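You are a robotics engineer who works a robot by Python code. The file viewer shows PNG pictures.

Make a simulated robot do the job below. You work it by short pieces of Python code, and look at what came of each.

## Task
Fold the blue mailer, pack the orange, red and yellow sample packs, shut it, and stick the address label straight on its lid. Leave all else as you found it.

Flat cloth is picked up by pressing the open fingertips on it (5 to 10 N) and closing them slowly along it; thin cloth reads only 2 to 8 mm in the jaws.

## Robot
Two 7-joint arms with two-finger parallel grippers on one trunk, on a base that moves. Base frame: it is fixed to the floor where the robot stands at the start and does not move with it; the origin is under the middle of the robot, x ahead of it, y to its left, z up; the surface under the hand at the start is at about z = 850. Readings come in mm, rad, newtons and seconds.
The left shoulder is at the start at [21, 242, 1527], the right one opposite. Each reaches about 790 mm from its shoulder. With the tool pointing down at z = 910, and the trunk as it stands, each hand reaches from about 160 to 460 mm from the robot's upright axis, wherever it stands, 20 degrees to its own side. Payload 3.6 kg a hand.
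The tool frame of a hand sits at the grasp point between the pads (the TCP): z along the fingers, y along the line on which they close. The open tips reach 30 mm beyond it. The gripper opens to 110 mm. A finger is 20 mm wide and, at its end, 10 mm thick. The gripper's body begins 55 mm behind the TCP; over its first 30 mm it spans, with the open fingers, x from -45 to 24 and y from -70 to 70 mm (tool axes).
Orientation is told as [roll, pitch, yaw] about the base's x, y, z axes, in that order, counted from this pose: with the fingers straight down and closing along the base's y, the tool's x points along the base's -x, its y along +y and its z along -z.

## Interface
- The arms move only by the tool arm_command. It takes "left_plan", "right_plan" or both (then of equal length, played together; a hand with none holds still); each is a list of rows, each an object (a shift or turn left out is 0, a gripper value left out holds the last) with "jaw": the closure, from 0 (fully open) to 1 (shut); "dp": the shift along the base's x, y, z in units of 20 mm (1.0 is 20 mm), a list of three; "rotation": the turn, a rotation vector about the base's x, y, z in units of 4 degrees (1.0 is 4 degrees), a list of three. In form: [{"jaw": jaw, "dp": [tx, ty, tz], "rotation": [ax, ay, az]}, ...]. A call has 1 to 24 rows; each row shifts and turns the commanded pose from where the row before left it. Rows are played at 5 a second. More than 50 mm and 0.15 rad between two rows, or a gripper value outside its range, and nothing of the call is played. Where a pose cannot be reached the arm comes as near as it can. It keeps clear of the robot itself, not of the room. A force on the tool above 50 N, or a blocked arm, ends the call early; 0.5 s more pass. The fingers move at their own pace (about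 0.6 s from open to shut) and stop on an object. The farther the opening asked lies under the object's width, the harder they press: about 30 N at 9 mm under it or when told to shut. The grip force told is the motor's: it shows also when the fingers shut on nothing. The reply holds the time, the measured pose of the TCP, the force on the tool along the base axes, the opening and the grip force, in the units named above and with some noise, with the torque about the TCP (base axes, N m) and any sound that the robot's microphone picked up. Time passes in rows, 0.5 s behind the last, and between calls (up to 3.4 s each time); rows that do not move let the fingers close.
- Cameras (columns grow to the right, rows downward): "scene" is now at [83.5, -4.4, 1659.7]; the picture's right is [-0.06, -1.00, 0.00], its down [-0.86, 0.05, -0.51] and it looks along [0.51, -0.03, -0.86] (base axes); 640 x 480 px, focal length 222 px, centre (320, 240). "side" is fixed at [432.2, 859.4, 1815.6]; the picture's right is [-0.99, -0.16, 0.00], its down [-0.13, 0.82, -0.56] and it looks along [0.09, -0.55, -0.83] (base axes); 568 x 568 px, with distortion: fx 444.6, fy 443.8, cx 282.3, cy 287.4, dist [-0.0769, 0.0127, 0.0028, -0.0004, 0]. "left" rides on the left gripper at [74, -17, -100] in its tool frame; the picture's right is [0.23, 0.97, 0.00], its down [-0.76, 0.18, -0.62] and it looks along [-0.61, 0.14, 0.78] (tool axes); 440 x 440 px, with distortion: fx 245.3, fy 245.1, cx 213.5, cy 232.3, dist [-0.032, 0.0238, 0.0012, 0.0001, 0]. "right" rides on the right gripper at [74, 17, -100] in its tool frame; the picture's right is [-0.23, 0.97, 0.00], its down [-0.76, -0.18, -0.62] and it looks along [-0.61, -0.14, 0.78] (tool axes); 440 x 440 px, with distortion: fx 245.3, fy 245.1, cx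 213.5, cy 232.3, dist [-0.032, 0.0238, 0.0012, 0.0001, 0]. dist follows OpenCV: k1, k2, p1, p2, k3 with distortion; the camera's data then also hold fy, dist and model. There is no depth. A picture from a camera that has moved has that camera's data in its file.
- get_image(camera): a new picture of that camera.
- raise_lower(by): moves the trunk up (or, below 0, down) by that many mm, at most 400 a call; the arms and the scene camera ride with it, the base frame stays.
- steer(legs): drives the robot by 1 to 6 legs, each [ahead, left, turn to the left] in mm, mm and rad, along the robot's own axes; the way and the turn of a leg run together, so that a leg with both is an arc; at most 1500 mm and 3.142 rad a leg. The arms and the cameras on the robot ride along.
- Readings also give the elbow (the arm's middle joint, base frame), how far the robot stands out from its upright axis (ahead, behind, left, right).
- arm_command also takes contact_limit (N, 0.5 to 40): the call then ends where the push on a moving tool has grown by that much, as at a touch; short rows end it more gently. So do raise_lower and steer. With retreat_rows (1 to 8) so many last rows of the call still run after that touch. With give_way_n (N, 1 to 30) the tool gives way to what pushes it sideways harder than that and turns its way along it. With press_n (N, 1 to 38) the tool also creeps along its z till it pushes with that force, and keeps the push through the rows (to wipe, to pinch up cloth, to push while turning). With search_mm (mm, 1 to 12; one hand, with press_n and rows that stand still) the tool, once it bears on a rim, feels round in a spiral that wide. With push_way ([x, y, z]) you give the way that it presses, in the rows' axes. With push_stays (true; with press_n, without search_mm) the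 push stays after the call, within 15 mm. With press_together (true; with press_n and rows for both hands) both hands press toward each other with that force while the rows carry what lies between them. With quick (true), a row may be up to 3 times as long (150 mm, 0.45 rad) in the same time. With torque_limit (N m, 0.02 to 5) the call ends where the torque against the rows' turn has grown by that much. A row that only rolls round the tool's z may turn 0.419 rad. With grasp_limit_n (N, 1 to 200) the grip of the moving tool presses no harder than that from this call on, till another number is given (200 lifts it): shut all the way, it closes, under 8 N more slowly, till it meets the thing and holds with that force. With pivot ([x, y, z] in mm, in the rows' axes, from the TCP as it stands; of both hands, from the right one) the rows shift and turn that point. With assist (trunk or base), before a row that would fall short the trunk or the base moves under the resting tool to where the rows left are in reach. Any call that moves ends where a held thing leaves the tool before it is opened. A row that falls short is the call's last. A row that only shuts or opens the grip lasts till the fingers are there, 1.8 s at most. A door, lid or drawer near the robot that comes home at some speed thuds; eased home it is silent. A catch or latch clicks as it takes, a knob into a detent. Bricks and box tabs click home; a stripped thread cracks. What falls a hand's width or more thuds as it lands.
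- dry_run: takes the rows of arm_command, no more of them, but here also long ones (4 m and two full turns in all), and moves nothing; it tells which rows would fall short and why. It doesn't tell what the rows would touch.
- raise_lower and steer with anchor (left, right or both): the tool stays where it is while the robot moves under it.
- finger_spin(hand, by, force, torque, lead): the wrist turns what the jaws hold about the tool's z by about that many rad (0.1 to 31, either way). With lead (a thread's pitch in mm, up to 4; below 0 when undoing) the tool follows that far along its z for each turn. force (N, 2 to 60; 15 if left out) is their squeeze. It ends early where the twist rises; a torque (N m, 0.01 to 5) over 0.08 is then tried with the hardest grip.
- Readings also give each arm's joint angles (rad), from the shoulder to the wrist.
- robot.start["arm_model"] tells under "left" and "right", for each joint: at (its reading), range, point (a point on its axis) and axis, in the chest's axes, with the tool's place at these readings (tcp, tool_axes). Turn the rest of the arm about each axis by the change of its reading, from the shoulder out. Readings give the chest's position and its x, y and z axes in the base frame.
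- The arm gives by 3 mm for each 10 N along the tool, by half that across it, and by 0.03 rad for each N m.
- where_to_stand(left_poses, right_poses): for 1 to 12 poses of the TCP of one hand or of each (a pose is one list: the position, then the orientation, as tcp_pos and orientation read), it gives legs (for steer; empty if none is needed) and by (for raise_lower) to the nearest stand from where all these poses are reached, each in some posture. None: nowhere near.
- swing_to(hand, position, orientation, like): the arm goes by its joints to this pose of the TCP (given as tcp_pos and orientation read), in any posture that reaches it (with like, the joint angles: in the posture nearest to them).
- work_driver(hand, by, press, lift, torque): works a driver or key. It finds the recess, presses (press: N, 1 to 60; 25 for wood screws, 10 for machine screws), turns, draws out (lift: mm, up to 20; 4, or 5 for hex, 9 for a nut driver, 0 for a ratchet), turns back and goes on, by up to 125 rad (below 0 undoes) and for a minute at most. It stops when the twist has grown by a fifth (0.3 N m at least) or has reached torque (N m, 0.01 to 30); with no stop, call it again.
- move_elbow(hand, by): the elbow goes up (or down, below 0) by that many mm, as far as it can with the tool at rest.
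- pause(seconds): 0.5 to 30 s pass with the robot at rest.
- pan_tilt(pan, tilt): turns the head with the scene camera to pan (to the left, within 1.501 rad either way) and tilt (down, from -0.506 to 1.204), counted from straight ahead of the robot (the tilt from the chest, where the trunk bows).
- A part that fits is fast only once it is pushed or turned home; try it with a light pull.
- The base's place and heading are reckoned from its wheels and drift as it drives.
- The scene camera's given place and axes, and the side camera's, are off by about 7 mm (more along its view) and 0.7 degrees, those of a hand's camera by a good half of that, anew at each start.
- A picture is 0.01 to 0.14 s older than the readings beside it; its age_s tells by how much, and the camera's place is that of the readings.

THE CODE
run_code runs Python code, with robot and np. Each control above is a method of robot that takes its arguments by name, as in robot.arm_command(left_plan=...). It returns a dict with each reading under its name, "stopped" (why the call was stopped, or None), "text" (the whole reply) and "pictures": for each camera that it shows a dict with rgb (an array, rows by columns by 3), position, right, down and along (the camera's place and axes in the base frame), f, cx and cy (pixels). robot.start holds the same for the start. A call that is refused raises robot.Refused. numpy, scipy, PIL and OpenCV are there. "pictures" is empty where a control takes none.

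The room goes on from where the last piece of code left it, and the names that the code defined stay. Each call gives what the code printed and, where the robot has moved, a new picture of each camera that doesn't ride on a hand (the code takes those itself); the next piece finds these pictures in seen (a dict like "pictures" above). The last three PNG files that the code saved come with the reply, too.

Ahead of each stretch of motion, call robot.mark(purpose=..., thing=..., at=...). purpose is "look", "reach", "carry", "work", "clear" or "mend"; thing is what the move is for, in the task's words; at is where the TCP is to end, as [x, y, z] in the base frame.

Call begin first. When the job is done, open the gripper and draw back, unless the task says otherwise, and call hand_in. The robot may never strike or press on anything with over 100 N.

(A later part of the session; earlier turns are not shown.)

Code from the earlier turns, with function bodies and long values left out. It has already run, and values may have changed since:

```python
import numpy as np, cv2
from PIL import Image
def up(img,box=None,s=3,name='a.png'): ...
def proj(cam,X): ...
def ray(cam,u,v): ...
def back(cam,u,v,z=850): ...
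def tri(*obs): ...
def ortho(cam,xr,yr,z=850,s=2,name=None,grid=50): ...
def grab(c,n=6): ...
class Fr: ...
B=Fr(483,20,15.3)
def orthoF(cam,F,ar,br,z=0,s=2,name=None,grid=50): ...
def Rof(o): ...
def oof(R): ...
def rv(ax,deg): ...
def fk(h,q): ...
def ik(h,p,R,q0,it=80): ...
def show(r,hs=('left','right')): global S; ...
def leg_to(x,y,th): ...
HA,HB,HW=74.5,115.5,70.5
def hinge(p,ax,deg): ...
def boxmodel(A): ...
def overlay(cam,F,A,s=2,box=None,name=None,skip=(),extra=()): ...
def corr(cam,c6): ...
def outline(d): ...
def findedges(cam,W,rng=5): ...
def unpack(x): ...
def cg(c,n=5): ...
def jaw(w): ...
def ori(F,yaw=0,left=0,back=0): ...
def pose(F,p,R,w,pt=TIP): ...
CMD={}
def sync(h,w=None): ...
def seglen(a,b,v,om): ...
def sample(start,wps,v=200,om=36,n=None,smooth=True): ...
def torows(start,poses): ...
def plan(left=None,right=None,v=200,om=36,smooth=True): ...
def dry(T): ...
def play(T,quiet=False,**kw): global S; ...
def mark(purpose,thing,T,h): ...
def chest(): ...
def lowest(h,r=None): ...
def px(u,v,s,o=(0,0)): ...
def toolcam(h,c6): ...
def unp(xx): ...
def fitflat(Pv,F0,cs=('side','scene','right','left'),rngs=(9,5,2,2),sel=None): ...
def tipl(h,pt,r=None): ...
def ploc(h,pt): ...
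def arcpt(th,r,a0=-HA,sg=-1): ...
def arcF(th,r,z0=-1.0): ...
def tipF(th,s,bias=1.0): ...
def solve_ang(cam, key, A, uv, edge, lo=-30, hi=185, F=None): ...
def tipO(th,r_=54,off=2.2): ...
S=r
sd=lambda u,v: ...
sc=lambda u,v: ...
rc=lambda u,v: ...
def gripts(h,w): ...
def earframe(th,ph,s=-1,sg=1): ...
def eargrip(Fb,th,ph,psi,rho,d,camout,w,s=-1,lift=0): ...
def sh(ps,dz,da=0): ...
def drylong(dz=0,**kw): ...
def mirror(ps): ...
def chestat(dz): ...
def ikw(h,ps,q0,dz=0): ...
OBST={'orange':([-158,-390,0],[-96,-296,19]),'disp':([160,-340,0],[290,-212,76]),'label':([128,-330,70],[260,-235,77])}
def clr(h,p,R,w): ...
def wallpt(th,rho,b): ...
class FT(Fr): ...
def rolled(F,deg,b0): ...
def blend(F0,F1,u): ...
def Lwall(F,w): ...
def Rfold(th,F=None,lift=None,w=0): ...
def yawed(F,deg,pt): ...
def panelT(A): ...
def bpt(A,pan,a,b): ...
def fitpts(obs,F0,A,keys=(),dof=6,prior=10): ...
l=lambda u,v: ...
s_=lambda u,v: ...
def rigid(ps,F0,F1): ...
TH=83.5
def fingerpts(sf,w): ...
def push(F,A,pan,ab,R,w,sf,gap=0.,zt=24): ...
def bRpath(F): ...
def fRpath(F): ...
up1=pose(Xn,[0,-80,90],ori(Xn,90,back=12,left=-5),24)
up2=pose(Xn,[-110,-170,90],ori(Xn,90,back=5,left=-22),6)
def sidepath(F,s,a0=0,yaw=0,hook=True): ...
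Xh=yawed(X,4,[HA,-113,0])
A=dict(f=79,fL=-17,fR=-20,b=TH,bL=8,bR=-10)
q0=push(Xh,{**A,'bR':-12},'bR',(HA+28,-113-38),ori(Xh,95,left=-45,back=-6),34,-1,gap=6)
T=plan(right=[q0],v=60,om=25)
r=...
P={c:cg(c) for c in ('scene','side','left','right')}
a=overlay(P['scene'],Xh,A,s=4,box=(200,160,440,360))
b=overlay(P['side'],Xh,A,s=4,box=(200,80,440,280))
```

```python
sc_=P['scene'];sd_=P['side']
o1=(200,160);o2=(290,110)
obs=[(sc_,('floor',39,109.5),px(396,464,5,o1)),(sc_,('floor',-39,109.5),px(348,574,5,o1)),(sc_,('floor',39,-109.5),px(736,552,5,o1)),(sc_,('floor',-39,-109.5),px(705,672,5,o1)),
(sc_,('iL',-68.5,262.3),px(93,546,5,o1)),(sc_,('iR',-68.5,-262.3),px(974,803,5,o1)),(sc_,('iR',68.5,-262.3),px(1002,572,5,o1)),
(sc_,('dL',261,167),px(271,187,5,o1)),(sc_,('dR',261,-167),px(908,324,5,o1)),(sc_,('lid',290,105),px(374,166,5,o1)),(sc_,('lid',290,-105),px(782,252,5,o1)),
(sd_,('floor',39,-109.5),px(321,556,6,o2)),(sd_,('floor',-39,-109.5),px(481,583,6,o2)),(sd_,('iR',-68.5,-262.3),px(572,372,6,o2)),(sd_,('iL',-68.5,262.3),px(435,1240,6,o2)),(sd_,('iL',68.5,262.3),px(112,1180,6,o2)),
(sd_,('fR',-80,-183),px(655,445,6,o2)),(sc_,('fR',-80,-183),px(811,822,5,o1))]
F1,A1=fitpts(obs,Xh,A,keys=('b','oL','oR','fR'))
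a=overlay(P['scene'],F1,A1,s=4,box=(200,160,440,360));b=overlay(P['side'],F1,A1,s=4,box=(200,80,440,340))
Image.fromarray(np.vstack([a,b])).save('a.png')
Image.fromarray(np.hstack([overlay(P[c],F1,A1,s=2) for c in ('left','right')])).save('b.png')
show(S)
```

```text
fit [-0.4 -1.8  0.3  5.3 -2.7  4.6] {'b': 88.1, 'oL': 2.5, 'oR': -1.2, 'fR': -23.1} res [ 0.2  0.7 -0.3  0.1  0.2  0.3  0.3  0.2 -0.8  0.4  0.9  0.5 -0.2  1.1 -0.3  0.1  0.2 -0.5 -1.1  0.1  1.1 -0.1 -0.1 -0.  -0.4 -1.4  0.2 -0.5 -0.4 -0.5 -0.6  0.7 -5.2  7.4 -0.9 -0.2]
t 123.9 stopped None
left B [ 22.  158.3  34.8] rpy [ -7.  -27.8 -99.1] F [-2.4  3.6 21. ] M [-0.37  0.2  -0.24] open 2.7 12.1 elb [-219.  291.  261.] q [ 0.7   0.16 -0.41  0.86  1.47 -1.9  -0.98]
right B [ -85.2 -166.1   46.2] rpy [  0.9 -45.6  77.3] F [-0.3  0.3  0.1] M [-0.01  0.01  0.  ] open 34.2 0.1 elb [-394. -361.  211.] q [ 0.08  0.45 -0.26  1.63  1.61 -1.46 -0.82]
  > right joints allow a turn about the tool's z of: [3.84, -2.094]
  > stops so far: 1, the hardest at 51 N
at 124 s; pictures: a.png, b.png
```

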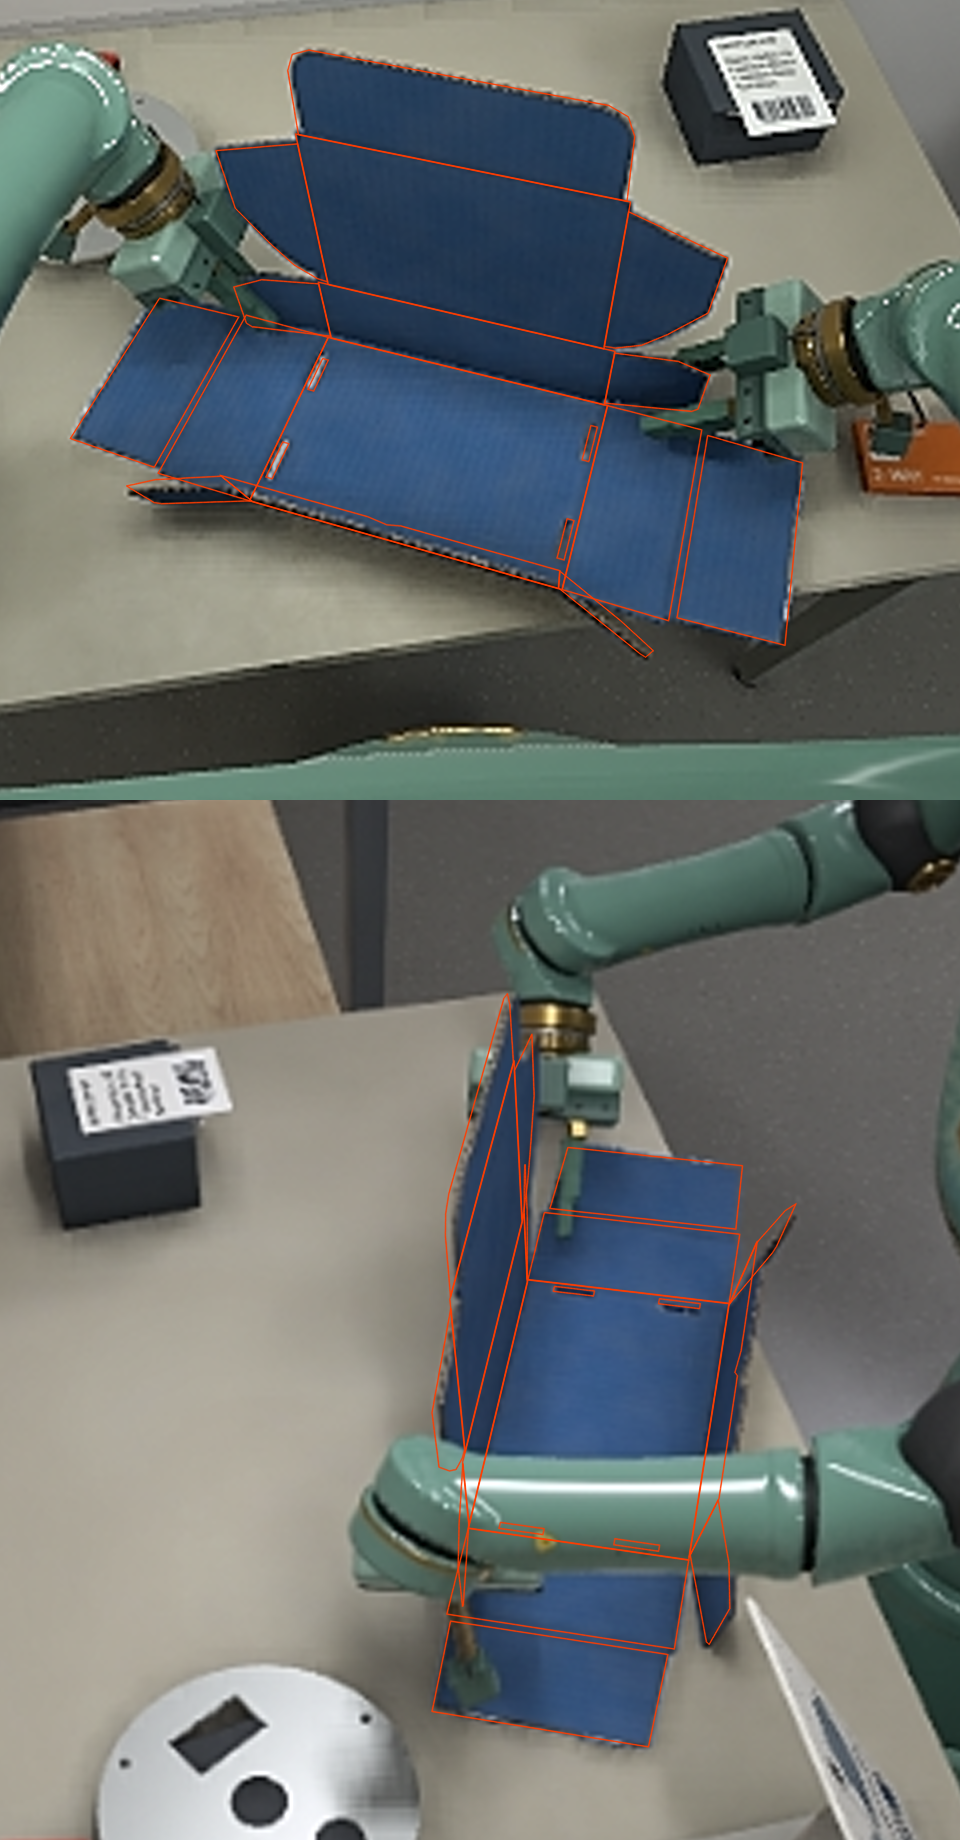

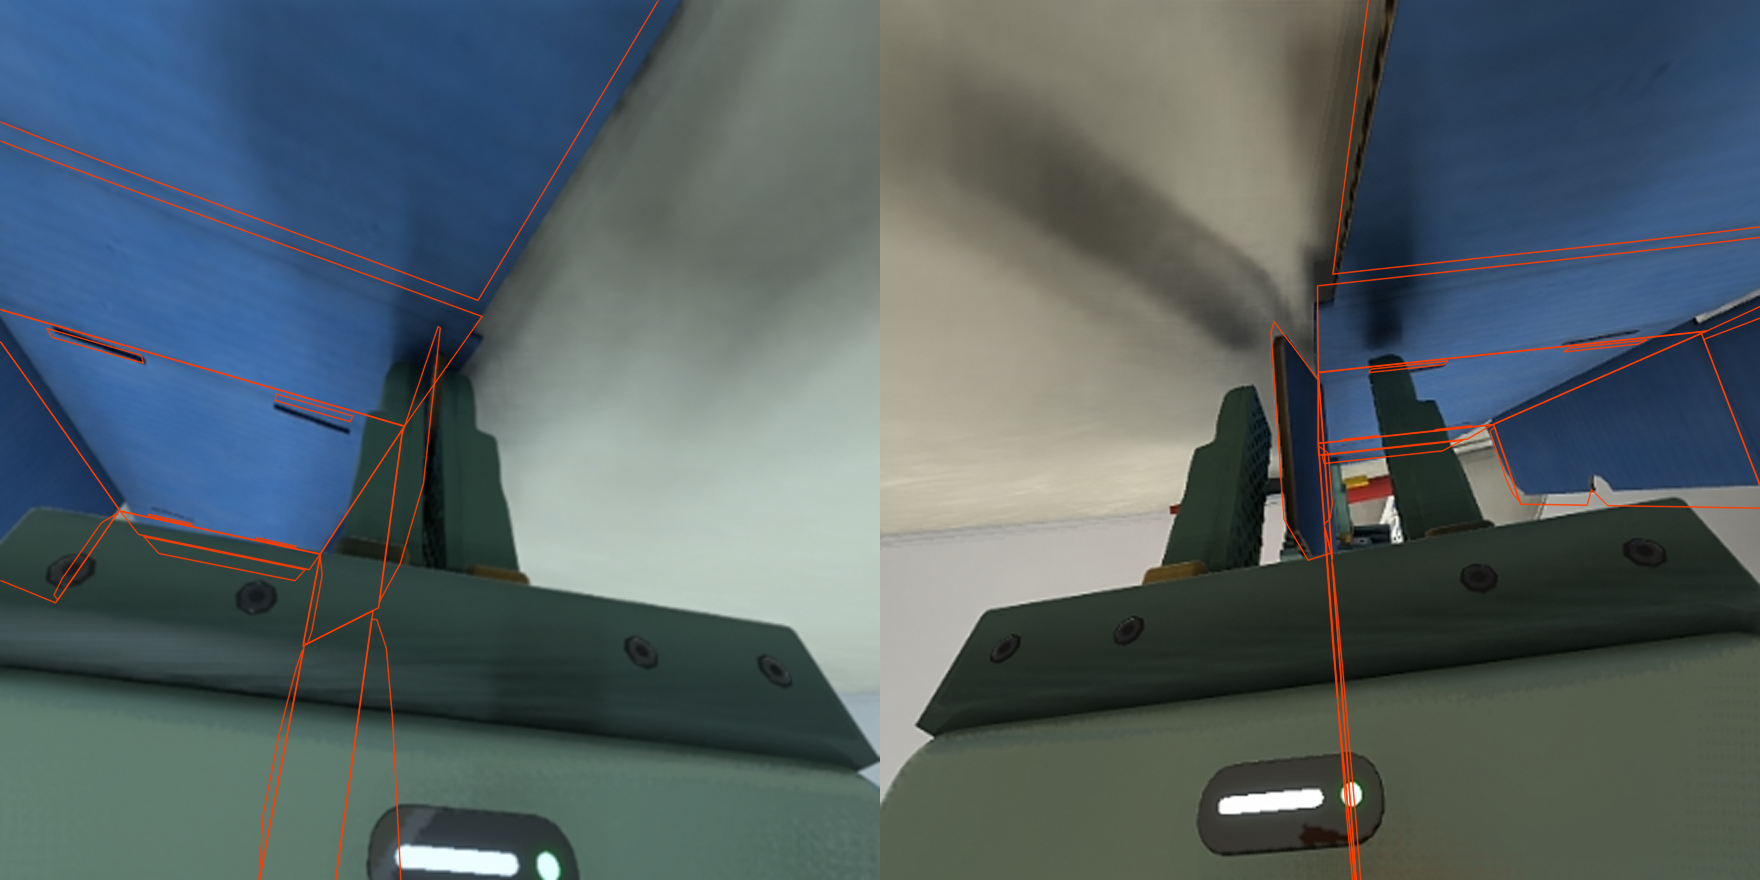

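```python
obs2=obs[:-2]+[(P['left'],('floor',-39,109.5),px(100,344,2)),(P['left'],('floor',39,109.5),px(312,418,2)),(P['left'],('oL',74.5,188),px(483,335,2)),
(P['right'],('floor',-39,-109.5),px(1602-880,338,2)),(P['right'],('oR',74.5,-188),px(1315-880,305,2)),(P['right'],('f',-135,0),px(1594-880,478,2)),(P['right'],('f',-145,113),px(1524-880,492,2)),(sd_,('fR',-80,-183),px(655,445,6,o2)),(sc_,('fR',-80,-183),px(811,822,5,o1))]
F1,A1=fitpts(obs2,Xh,A,keys=('b','oL','oR','fR','f','iL','iR'))
a=overlay(P['scene'],F1,A1,s=4,box=(200,160,440,360));b=overlay(P['side'],F1,A1,s=4,box=(200,80,440,340))
Image.fromarray(np.vstack([a,b])).save('a.png')
Image.fromarray(np.hstack([overlay(P[c],F1,A1,s=2) for c in ('left','right')])).save('b.png')
for a_,b_ in ((HA,HB),(-HA,HB),(HA,-HB),(-HA,-HB)): print(a_,b_,np.round(B.l(F1.w([a_,b_,0])),1))
```

```text
fit [ 0.4 -1.9  0.4  5.3 -2.3  0.6] {'b': 85.6, 'oL': 2.1, 'oR': -0.9, 'fR': -21.9, 'f': 79.2, 'iL': 0.6, 'iR': 1.8} res [ 0.2 -0.1 -0.1  0.1  0.3 -0.2  0.3  0.4 -0.2  0.8  0.7  0.5  0.4 -0.1 -1.3 -0.6  1.  -0.1 -1.8 -0.3  1.7  0.2 -0.3 -0.6 -0.8 -0.7 -0.3  0.3 -0.6  0.1 -0.8 -0.6  0.4 -0.3  0.5 -0.6 -1.1 -0.2 -0.7
  0.1  0.5 -0.1  0.4  0.6 -0.1  2.6 -6.3  9.  -0.9 -0.2]
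74.5 115.5 [  4.  100.3   1. ]
-74.5 115.5 [-136.3  150.4    2.6]
74.5 -115.5 [ -73.4 -117.1   10.3]
-74.5 -115.5 [-213.8  -67.    11.9]
at 124 s; pictures: a.png, b.png
```

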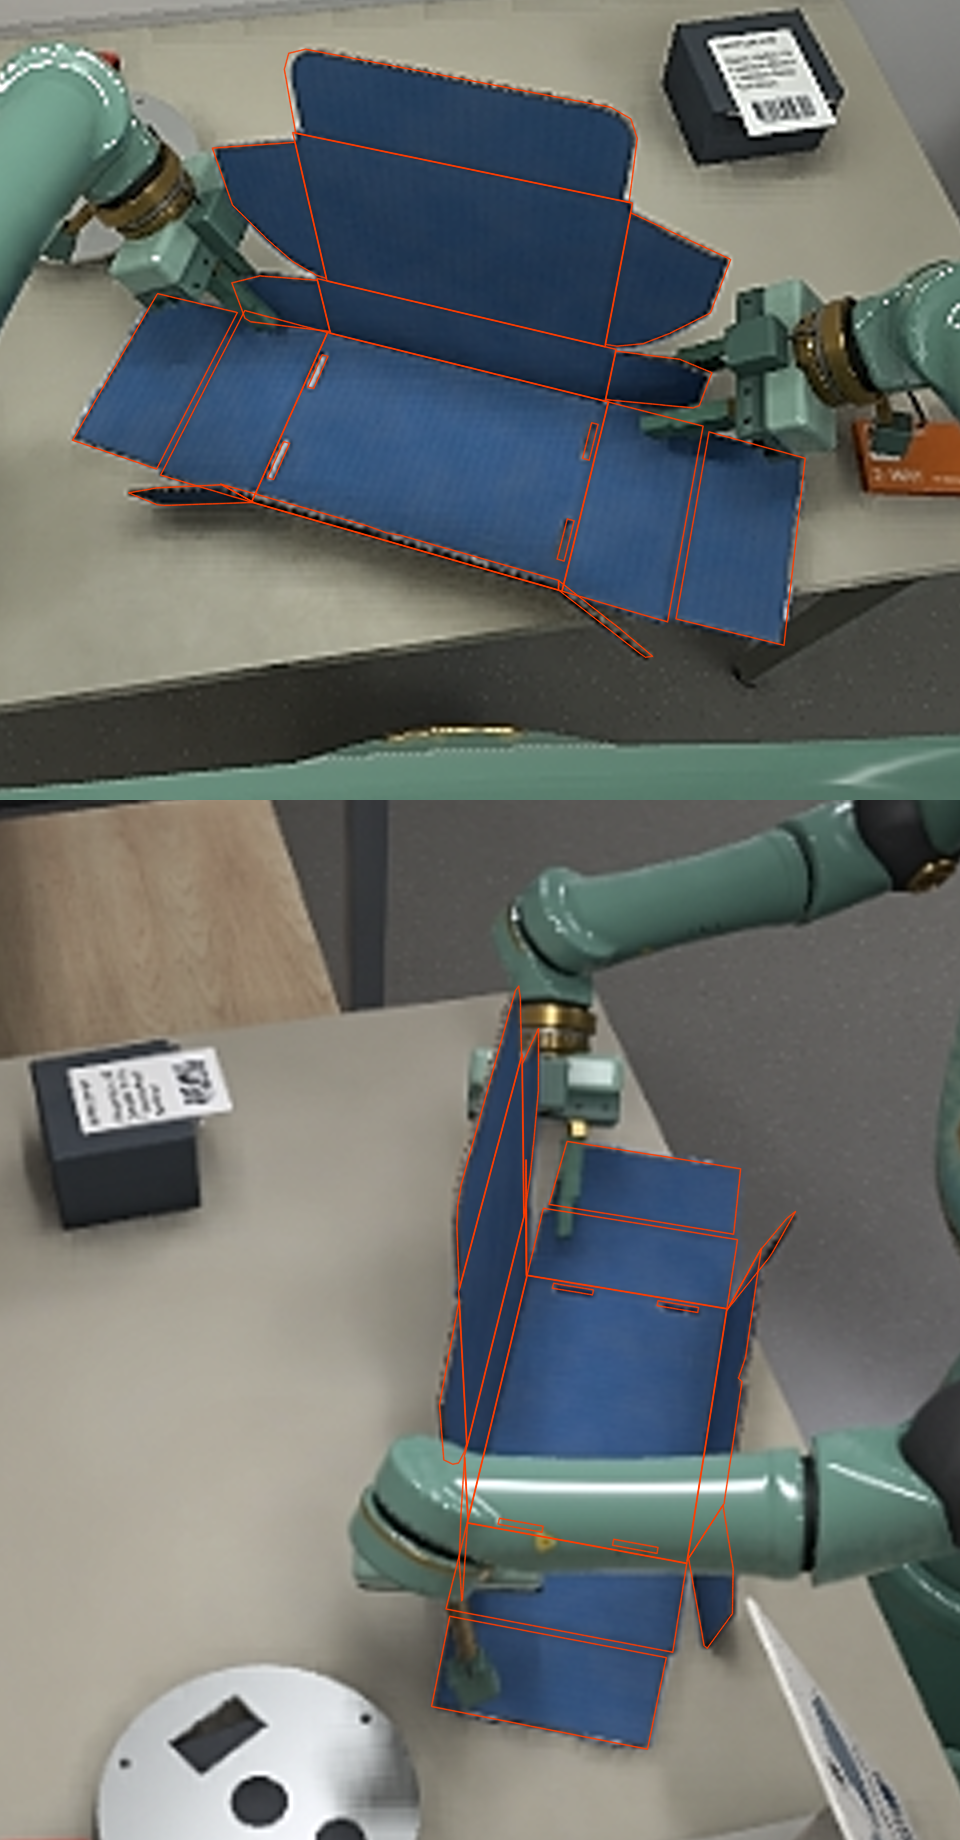

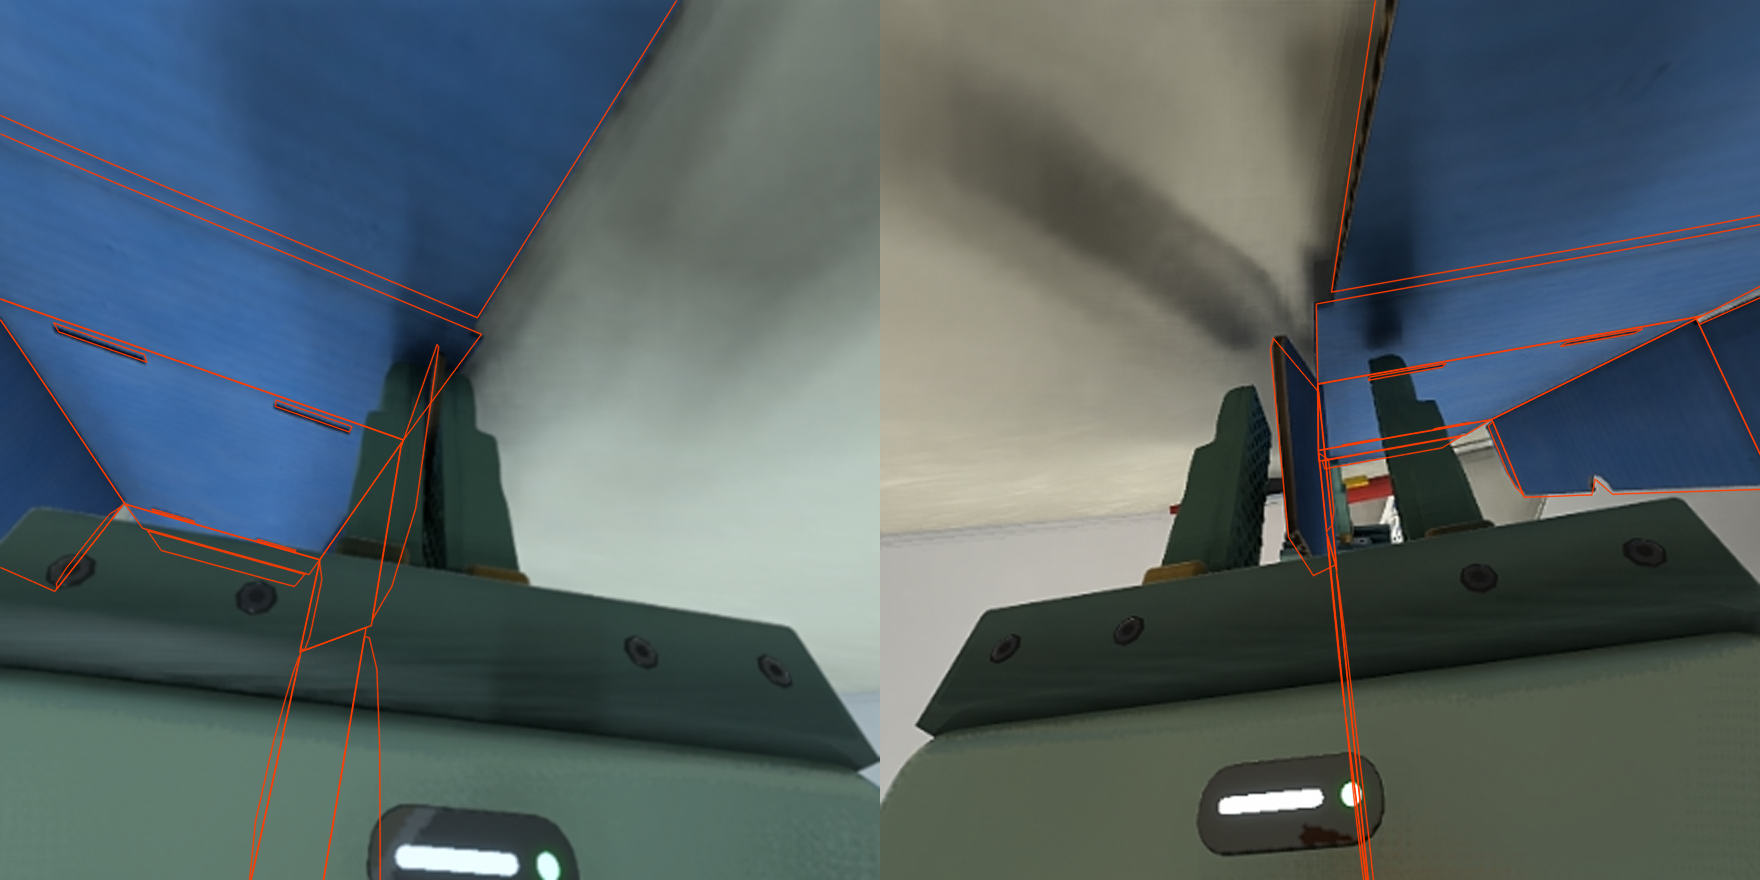

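```python
A=dict(A1);A['bR']=-10
path=bRpath(F1)
def mind(h,ps,F,A,pans):
    G=np.vstack([fingerpts(-1,ps[2]),fingerpts(1,ps[2])]+[v for k,v in gripts(h,ps[2]).items() if k!='fing']);Q=F.l(G@ps[1].T+ps[0]) if hasattr(F,'l') else None
    o={}
    for pan in pans:
        T=panelT(A)[pan];L=(Q-T[:3,3])@T[:3,:3];poly=boxmodel({})[pan][:,:2].astype(np.float32)
        d2=np.array([max(0,-cv2.pointPolygonTest(poly,(float(q[0]),float(q[1])),True)) for q in L]);dz=np.maximum(np.abs(L[:,2]-1.1)-1.15,0)
        o[pan]=round(float(np.hypot(d2,dz).min()),1)
    return o
for p,ph in zip(path,(-8,15,45,75,105,135,162)):
    print(ph,np.round(F1.l(p[0]),1),p[2],clr('right',*p),mind('right',p,F1,{**A,'bR':ph},['floor','oR','b','lid','dR','f','fR']))
T=plan(right=path[1:],v=110,om=30);dry(T)
```

```text
-8 [  71.1 -169.3   45.9] 34 {'tab': 28, 'orange': 40, 'disp': 207, 'label': 178, 'disc': 382} {'floor': 39.6, 'oR': 16.9, 'b': 28.4, 'lid': 53.7, 'dR': 23.3, 'f': 124.8, 'fR': 124.8}
15 [  45.  -174.8   51.4] 46 {'tab': 33, 'orange': 75, 'disp': 236, 'label': 209, 'disc': 393} {'floor': 45.4, 'oR': 19.4, 'b': 37.1, 'lid': 59.4, 'dR': 18.9, 'f': 98.7, 'fR': 98.6}
45 [  18.4 -166.    55.7] 48 {'tab': 35, 'orange': 118, 'disp': 263, 'label': 239, 'disc': 392} {'floor': 40.4, 'oR': 20.8, 'b': 41.7, 'lid': 56.9, 'dR': 14.7, 'f': 73.1, 'fR': 72.5}
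75 [  -2.  -141.3   56.1] 48 {'tab': 33, 'orange': 161, 'disp': 286, 'label': 263, 'disc': 370} {'floor': 24.6, 'oR': 19.5, 'b': 43.7, 'lid': 43.1, 'dR': 37.3, 'f': 43.2, 'fR': 44.6}
105 [  -7.7 -111.2   54.9] 44 {'tab': 30, 'orange': 191, 'disp': 295, 'label': 275, 'disc': 333} {'floor': 17.7, 'oR': 17.8, 'b': 47.1, 'lid': 47.6, 'dR': 47.6, 'f': 30.0, 'fR': 31.7}
135 [  4.8 -84.5  54.4] 34 {'tab': 28, 'orange': 206, 'disp': 286, 'label': 269, 'disc': 306} {'floor': 17.7, 'oR': 27.5, 'b': 38.9, 'lid': 37.5, 'dR': 37.5, 'f': 34.4, 'fR': 35.9}
162 [ 30.1 -66.3  54.1] 24 {'tab': 28, 'orange': 211, 'disp': 264, 'label': 249, 'disc': 282} {'floor': 18.6, 'oR': 43.4, 'b': 18.4, 'lid': 12.3, 'dR': 19.2, 'f': 55.2, 'fR': 60.4}
13 rows: every row is in reach
at 124 s; pictures: scene, side
```

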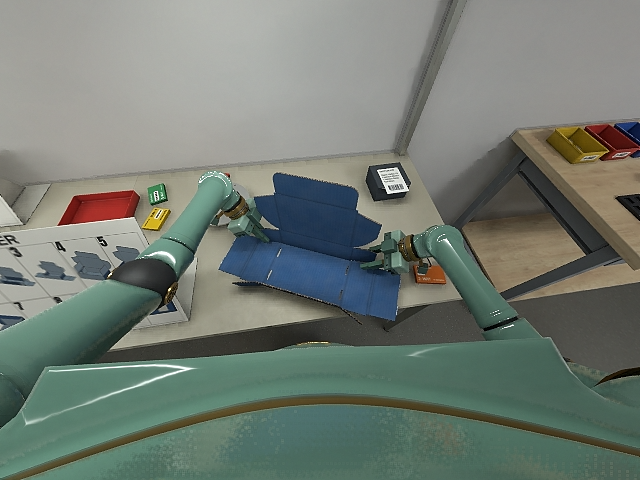

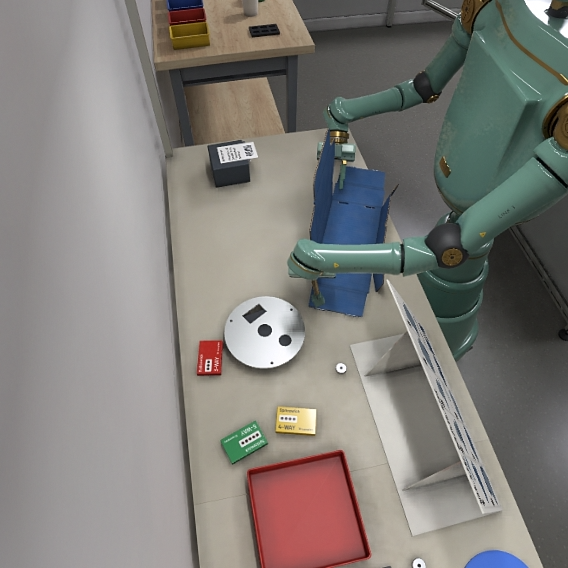

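```python
mark('work','blue mailer: fold the right back ear in',T,'right')
r=play(T)
P={c:cg(c) for c in ('scene','side','left','right')}
A['bR']=162
def views(F,A,P=None,sb=(200,160,440,360),db=(240,100,460,340)):
    P=P or globals()['P']
    a=overlay(P['scene'],F,A,s=4,box=sb);b=overlay(P['side'],F,A,s=4,box=db)
    a0=cv2.resize(P['scene']['rgb'],None,fx=4,fy=4,interpolation=cv2.INTER_CUBIC)[sb[1]*4:sb[3]*4,sb[0]*4:sb[2]*4]
    b0=cv2.resize(P['side']['rgb'],None,fx=4,fy=4,interpolation=cv2.INTER_CUBIC)[db[1]*4:db[3]*4,db[0]*4:db[2]*4]
    Image.fromarray(np.hstack([a0,a])).save('a.png');Image.fromarray(np.hstack([b0,b])).save('b.png')
    Image.fromarray(np.hstack([overlay(P[c],F,A,s=2) for c in ('left','right')])).save('c.png')
views(F1,A)
```

```text
t 126.9 stopped None
left B [ 22.3 158.   34.7] rpy [ -7.  -27.7 -99. ] F [-0.8  2.7 19.9] M [-0.36  0.18 -0.16] open 2.7 11.5 elb [-219.  287.  265.] q [ 0.7   0.16 -0.41  0.86  1.46 -1.89 -0.99]
right B [-100.   -53.9   66. ] rpy [-13.5   2.   70.4] F [-1.  -0.5 -0.6] M [ 0.    0.05 -0.04] open 23.6 0.1 elb [-337. -239.  200.] q [ 0.28  0.08 -0.78  1.74  0.8  -2.24  0.34]
  > right joints allow a turn about the tool's z of: [0.698, -3.84]
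  > stops so far: 1, the hardest at 51 N
  right meas-cmd [-2.5  0.1  3.2] [ 0.2 -0.2  0. ]
at 127 s; pictures: scene, side, a.png, b.png, c.png
```

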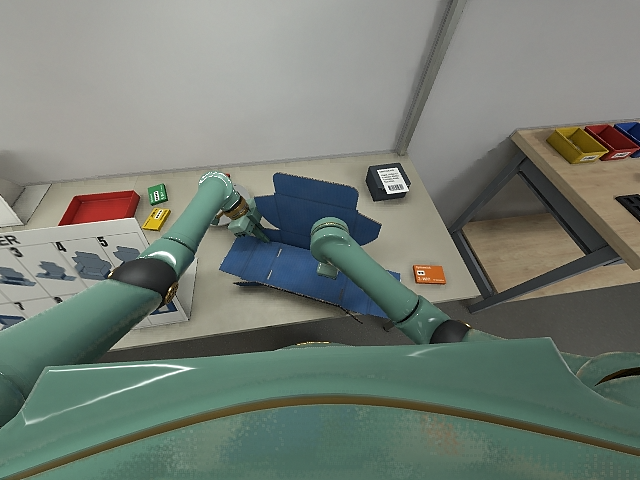

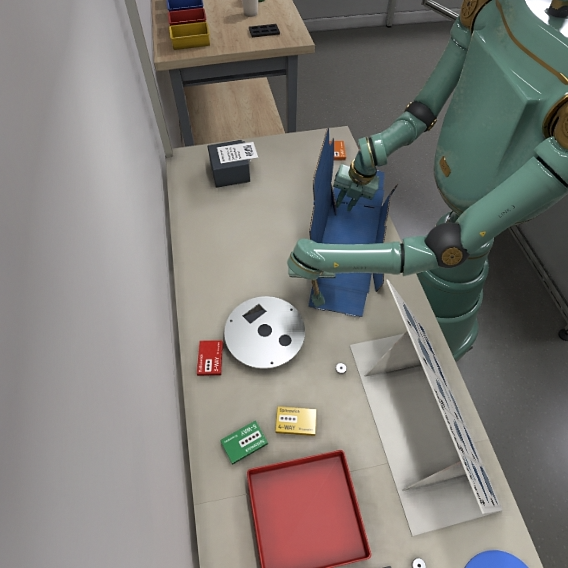

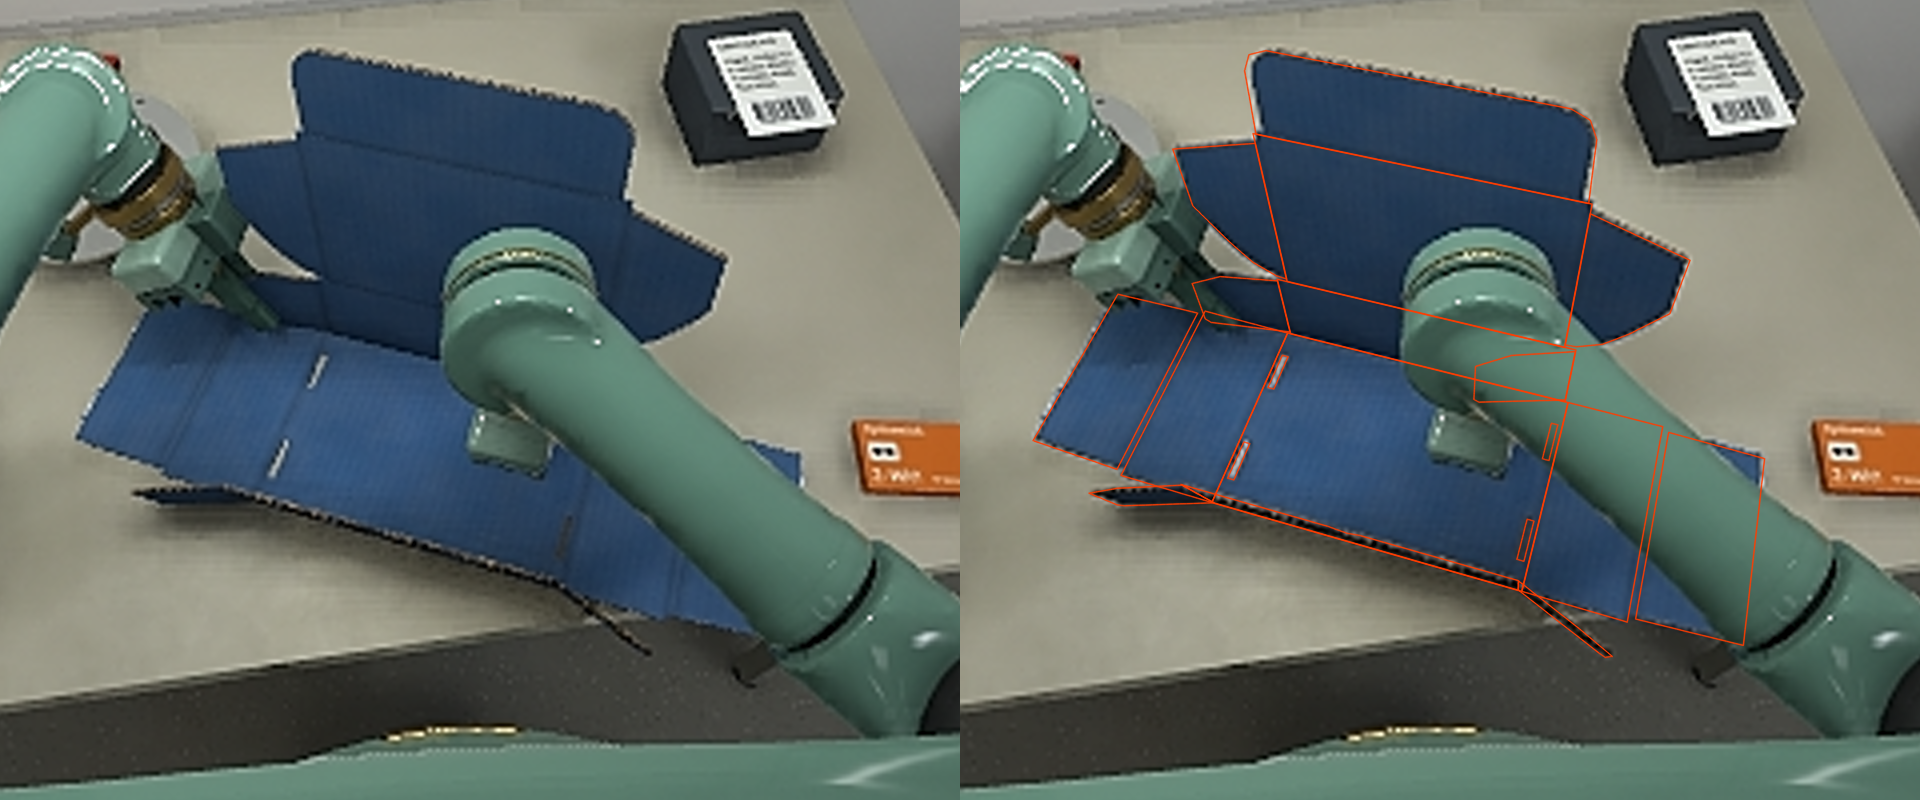

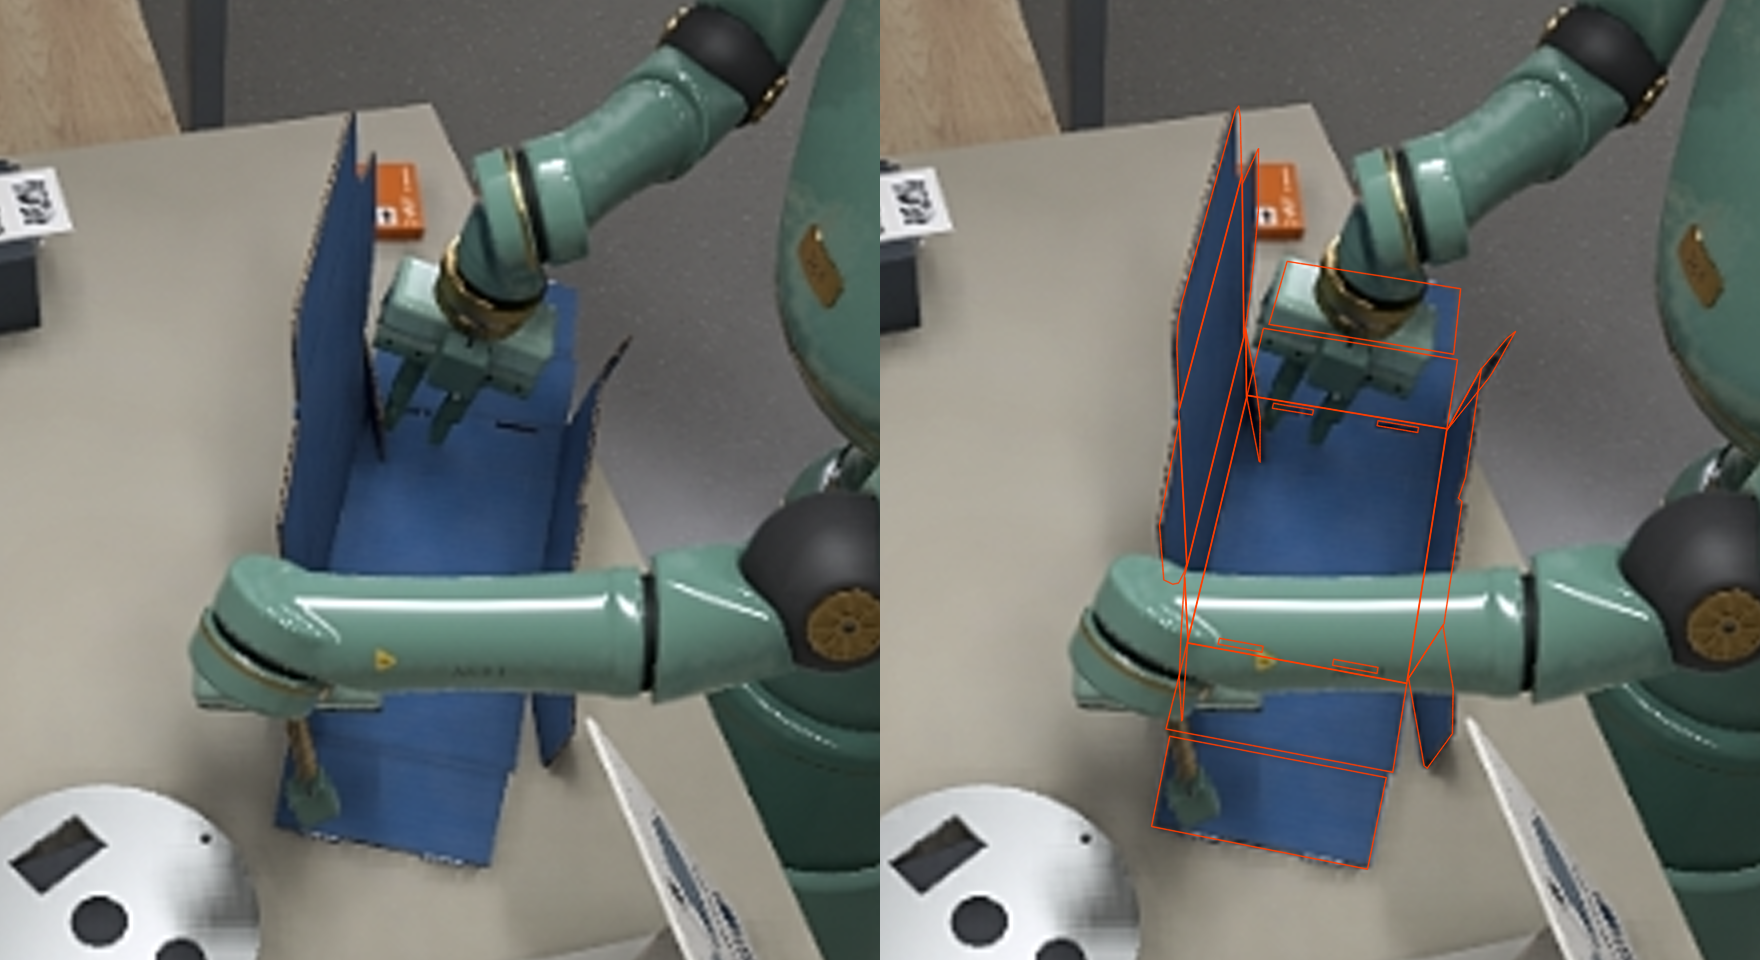

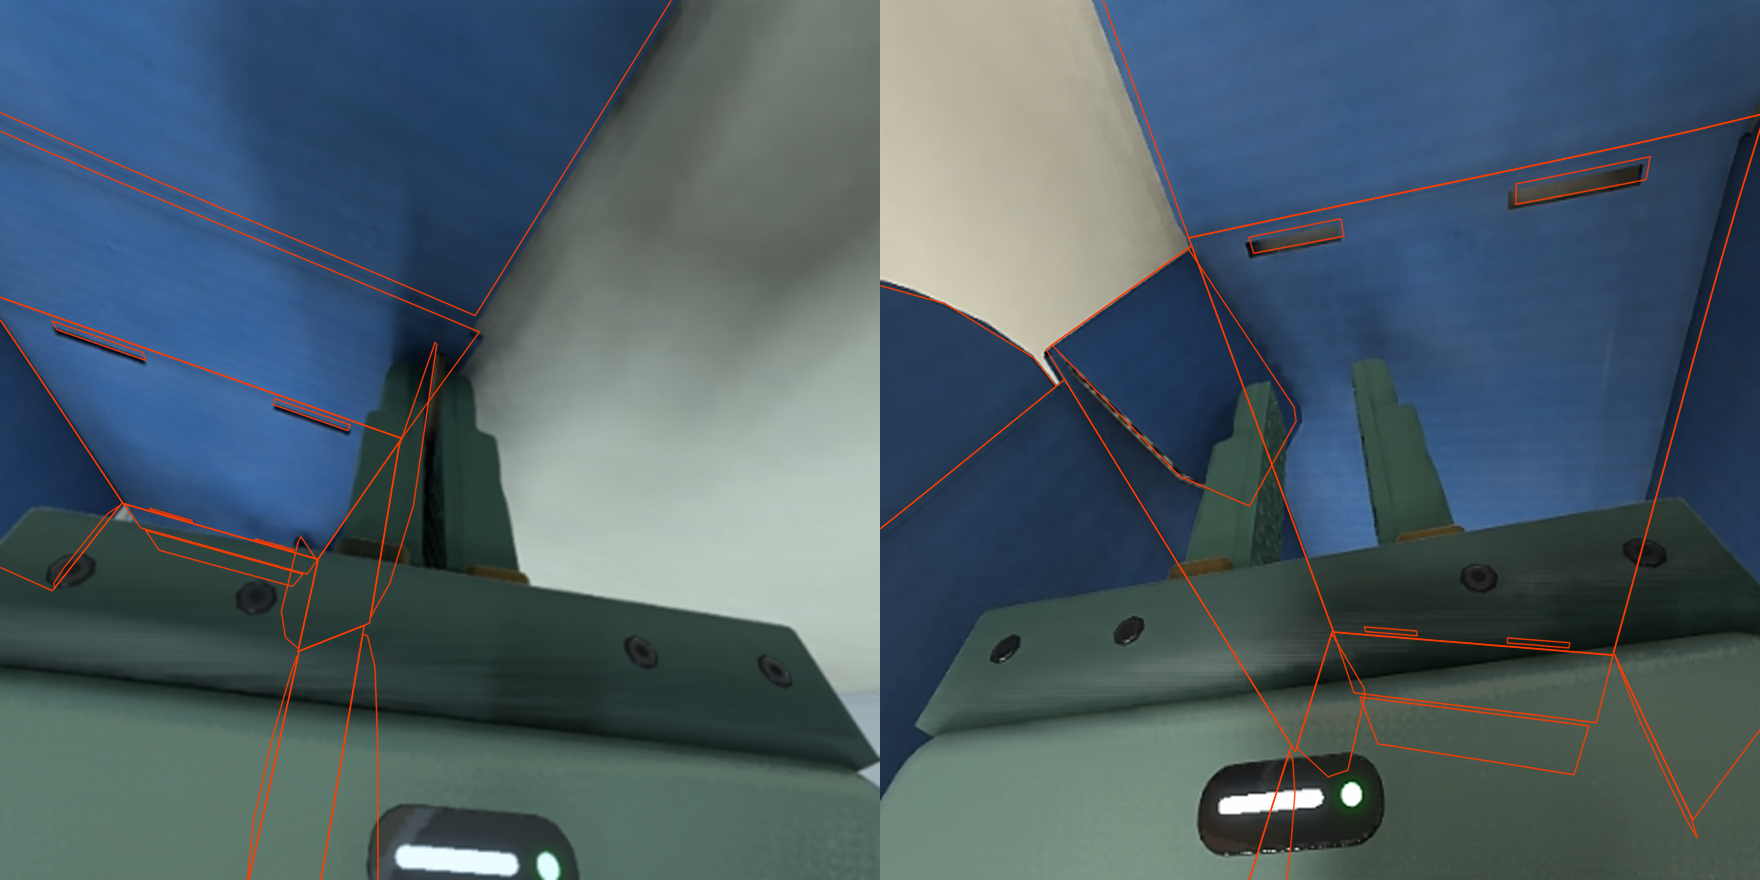

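```python
A['bR']=82
pf=fRpath(F1)
u1=rigid(up1,Xh,F1);u2=rigid(up2,Xh,F1)
for p,ph in zip(pf,(-20,15,55,90,120,150,168)):
    print(ph,np.round(F1.l(p[0]),1),p[2],clr('right',*p),mind('right',p,F1,{**A,'fR':ph},['floor','oR','iR','b','bR','lid','f']))
pre=(pf[0][0]+F1.R@[-8,-3,0],pf[0][1],6)
T=plan(right=[u1,u2,pre],v=170,om=34);dry(T)
for p in T['right']: print(np.round(F1.l(p[0]),1),round(p[2]),mind('right',p,F1,A,['fR','f','bR','lid','dR']))
print(drylong(right=[u1,u2,pre]+pf))
```

```text
-20 [-125.  -163.1   51.3] 6 {'tab': 33, 'orange': 191, 'disp': 404, 'label': 380, 'disc': 438} {'floor': 53.7, 'oR': 42.5, 'iR': 55.3, 'b': 167.0, 'bR': 108.7, 'lid': 166.8, 'f': 41.9}
15 [ -98.6 -172.4   57.4] 20 {'tab': 39, 'orange': 177, 'disp': 381, 'label': 357, 'disc': 433} {'floor': 49.9, 'oR': 26.8, 'iR': 34.9, 'b': 149.6, 'bR': 89.6, 'lid': 147.2, 'f': 40.3}
55 [ -79.9 -155.8   62.1] 48 {'tab': 40, 'orange': 184, 'disp': 364, 'label': 341, 'disc': 408} {'floor': 44.0, 'oR': 32.7, 'iR': 46.7, 'b': 122.6, 'bR': 54.2, 'lid': 122.6, 'f': 31.6}
90 [ -73.7 -126.5   62.8] 66 {'tab': 38, 'orange': 200, 'disp': 350, 'label': 329, 'disc': 378} {'floor': 37.5, 'oR': 36.1, 'iR': 69.6, 'b': 103.6, 'bR': 35.3, 'lid': 105.1, 'f': 19.6}
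120 [ -72.1 -100.1   63.1] 62 {'tab': 38, 'orange': 223, 'disp': 351, 'label': 332, 'disc': 354} {'floor': 34.1, 'oR': 35.0, 'iR': 92.3, 'b': 103.8, 'bR': 37.5, 'lid': 104.8, 'f': 15.7}
150 [-76.4 -76.3  62.1] 40 {'tab': 38, 'orange': 245, 'disp': 363, 'label': 344, 'disc': 336} {'floor': 30.9, 'oR': 44.2, 'iR': 113.8, 'b': 118.7, 'bR': 61.5, 'lid': 114.2, 'f': 9.1}
168 [-83.2 -67.2  60.7] 22 {'tab': 37, 'orange': 253, 'disp': 370, 'label': 352, 'disc': 330} {'floor': 30.0, 'oR': 50.3, 'iR': 121.8, 'b': 127.9, 'bR': 79.4, 'lid': 120.8, 'f': 7.0}
10 rows: right hand would fall short: row 7 (row 7: joint 4 at its end (1 is at the shoulder); short by 6.0 mm and 0.017 rad; another posture of the arm reaches the last pose; with assist the robot looks for a place from which the rows are in reach)
[ 25.6 -68.1  74.2] 24 {'fR': 67.7, 'f': 63.4, 'bR': 37.5, 'lid': 17.6, 'dR': 21.2}
[ 13.9 -74.4 109.1] 24 {'fR': 85.7, 'f': 80.1, 'bR': 37.3, 'lid': 30.5, 'dR': 30.7}
[ -0.9 -82.9 119.6] 23 {'fR': 75.5, 'f': 71.7, 'bR': 38.9, 'lid': 45.1, 'dR': 44.5}
[ -22.5 -104.7  119.8] 19 {'fR': 53.9, 'f': 53.3, 'bR': 36.9, 'lid': 65.5, 'dR': 63.9}
[ -48.7 -135.2  119.3] 15 {'fR': 35.2, 'f': 34.3, 'bR': 52.6, 'lid': 92.2, 'dR': 88.1}
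[ -75.2 -163.8  118.4] 11 {'fR': 30.2, 'f': 38.7, 'bR': 80.6, 'lid': 126.1, 'dR': 114.2}
[ -97.5 -179.6  117.8] 7 {'fR': 29.9, 'f': 52.2, 'bR': 106.7, 'lid': 153.2, 'dR': 135.1}
[-113.9 -179.6  105.8] 6 {'fR': 20.6, 'f': 49.9, 'bR': 118.4, 'lid': 167.0, 'dR': 149.9}
[-127.4 -172.8   71. ] 6 {'fR': 2.7, 'f': 48.8, 'bR': 125.0, 'lid': 173.9, 'dR': 160.2}
[-133.  -166.1   51.3] 6 {'fR': 4.5, 'f': 49.5, 'bR': 116.0, 'lid': 175.3, 'dR': 164.7}
right hand would fall short: row 2 (row 2: joint 4 at its end (1 is at the shoulder); short by 6.0 mm and 0.017 rad; another posture of the arm reaches the last pose
at 127 s; pictures: scene, side
```

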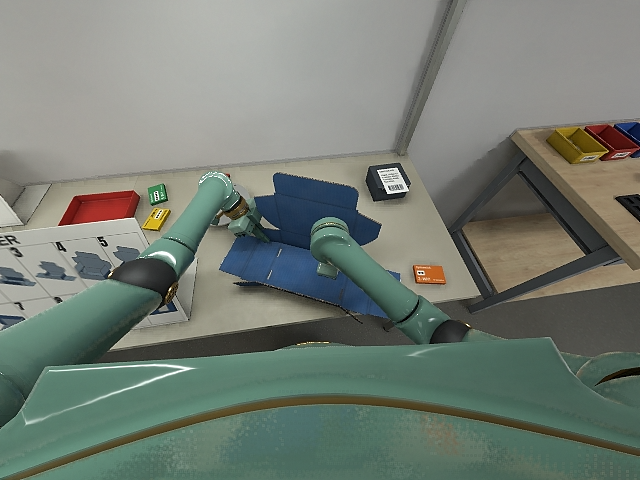

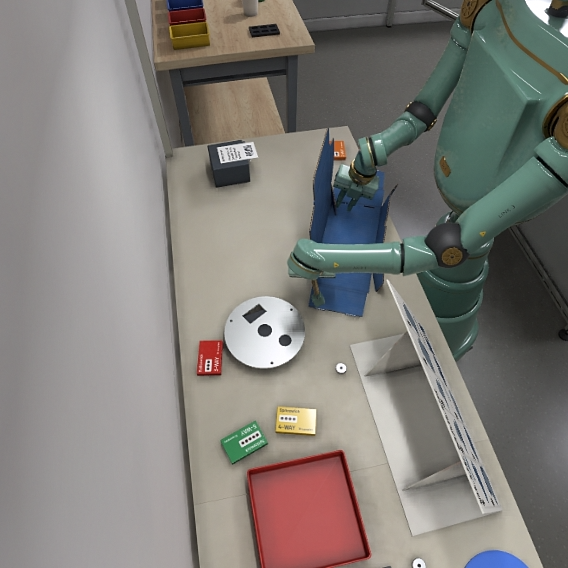

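```python
u1=(F1.w([6,-82,108]),ori(F1,90,left=-5,back=10),22)
u2=(F1.w([-62,-170,104]),ori(F1,90,left=-18,back=3),10)
u3=(F1.w([-118,-200,76]),ori(F1,90,left=-24,back=2),6)
pre=(F1.w([-135,-178,53]),pf[0][1],6)
A['fR']=-22
T=plan(right=[u1,u2,u3,pre],v=170,om=34);dry(T)
for p in T['right']: print(np.round(F1.l(p[0]),1),round(p[2]),mind('right',p,F1,A,['fR','f','bR','lid','dR']))
print(drylong(right=[u1,u2,u3,pre]+pf))
```

```text
10 rows: every row is in reach
[ 24.9 -68.5  73.1] 23 {'fR': 67.0, 'f': 62.7, 'bR': 37.1, 'lid': 17.7, 'dR': 20.9}
[ 12.6 -77.1 103.4] 22 {'fR': 82.5, 'f': 77.7, 'bR': 33.1, 'lid': 29.7, 'dR': 29.7}
[ -1.9 -89.7 107.7] 20 {'fR': 68.6, 'f': 66.4, 'bR': 27.6, 'lid': 42.3, 'dR': 42.1}
[ -19.2 -114.6  106.6] 17 {'fR': 53.0, 'f': 52.9, 'bR': 21.6, 'lid': 57.7, 'dR': 56.8}
[ -38.9 -144.2  105.3] 14 {'fR': 38.4, 'f': 38.2, 'bR': 38.5, 'lid': 80.9, 'dR': 74.5}
[ -60.2 -168.5  104.1] 10 {'fR': 30.2, 'f': 40.7, 'bR': 64.7, 'lid': 110.6, 'dR': 94.0}
[ -85.7 -186.2   97. ] 8 {'fR': 16.2, 'f': 53.3, 'bR': 93.4, 'lid': 142.1, 'dR': 119.6}
[-111.6 -198.8   81.3] 7 {'fR': 8.1, 'f': 66.5, 'bR': 120.7, 'lid': 170.7, 'dR': 146.3}
[-128.6 -191.6   63.8] 6 {'fR': 4.3, 'f': 66.2, 'bR': 129.7, 'lid': 182.0, 'dR': 162.7}
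[-135. -178.   53.] 6 {'fR': 6.0, 'f': 59.4, 'bR': 123.3, 'lid': 181.8, 'dR': 168.1}
every row is in reach
at 127 s; pictures: scene, side
```

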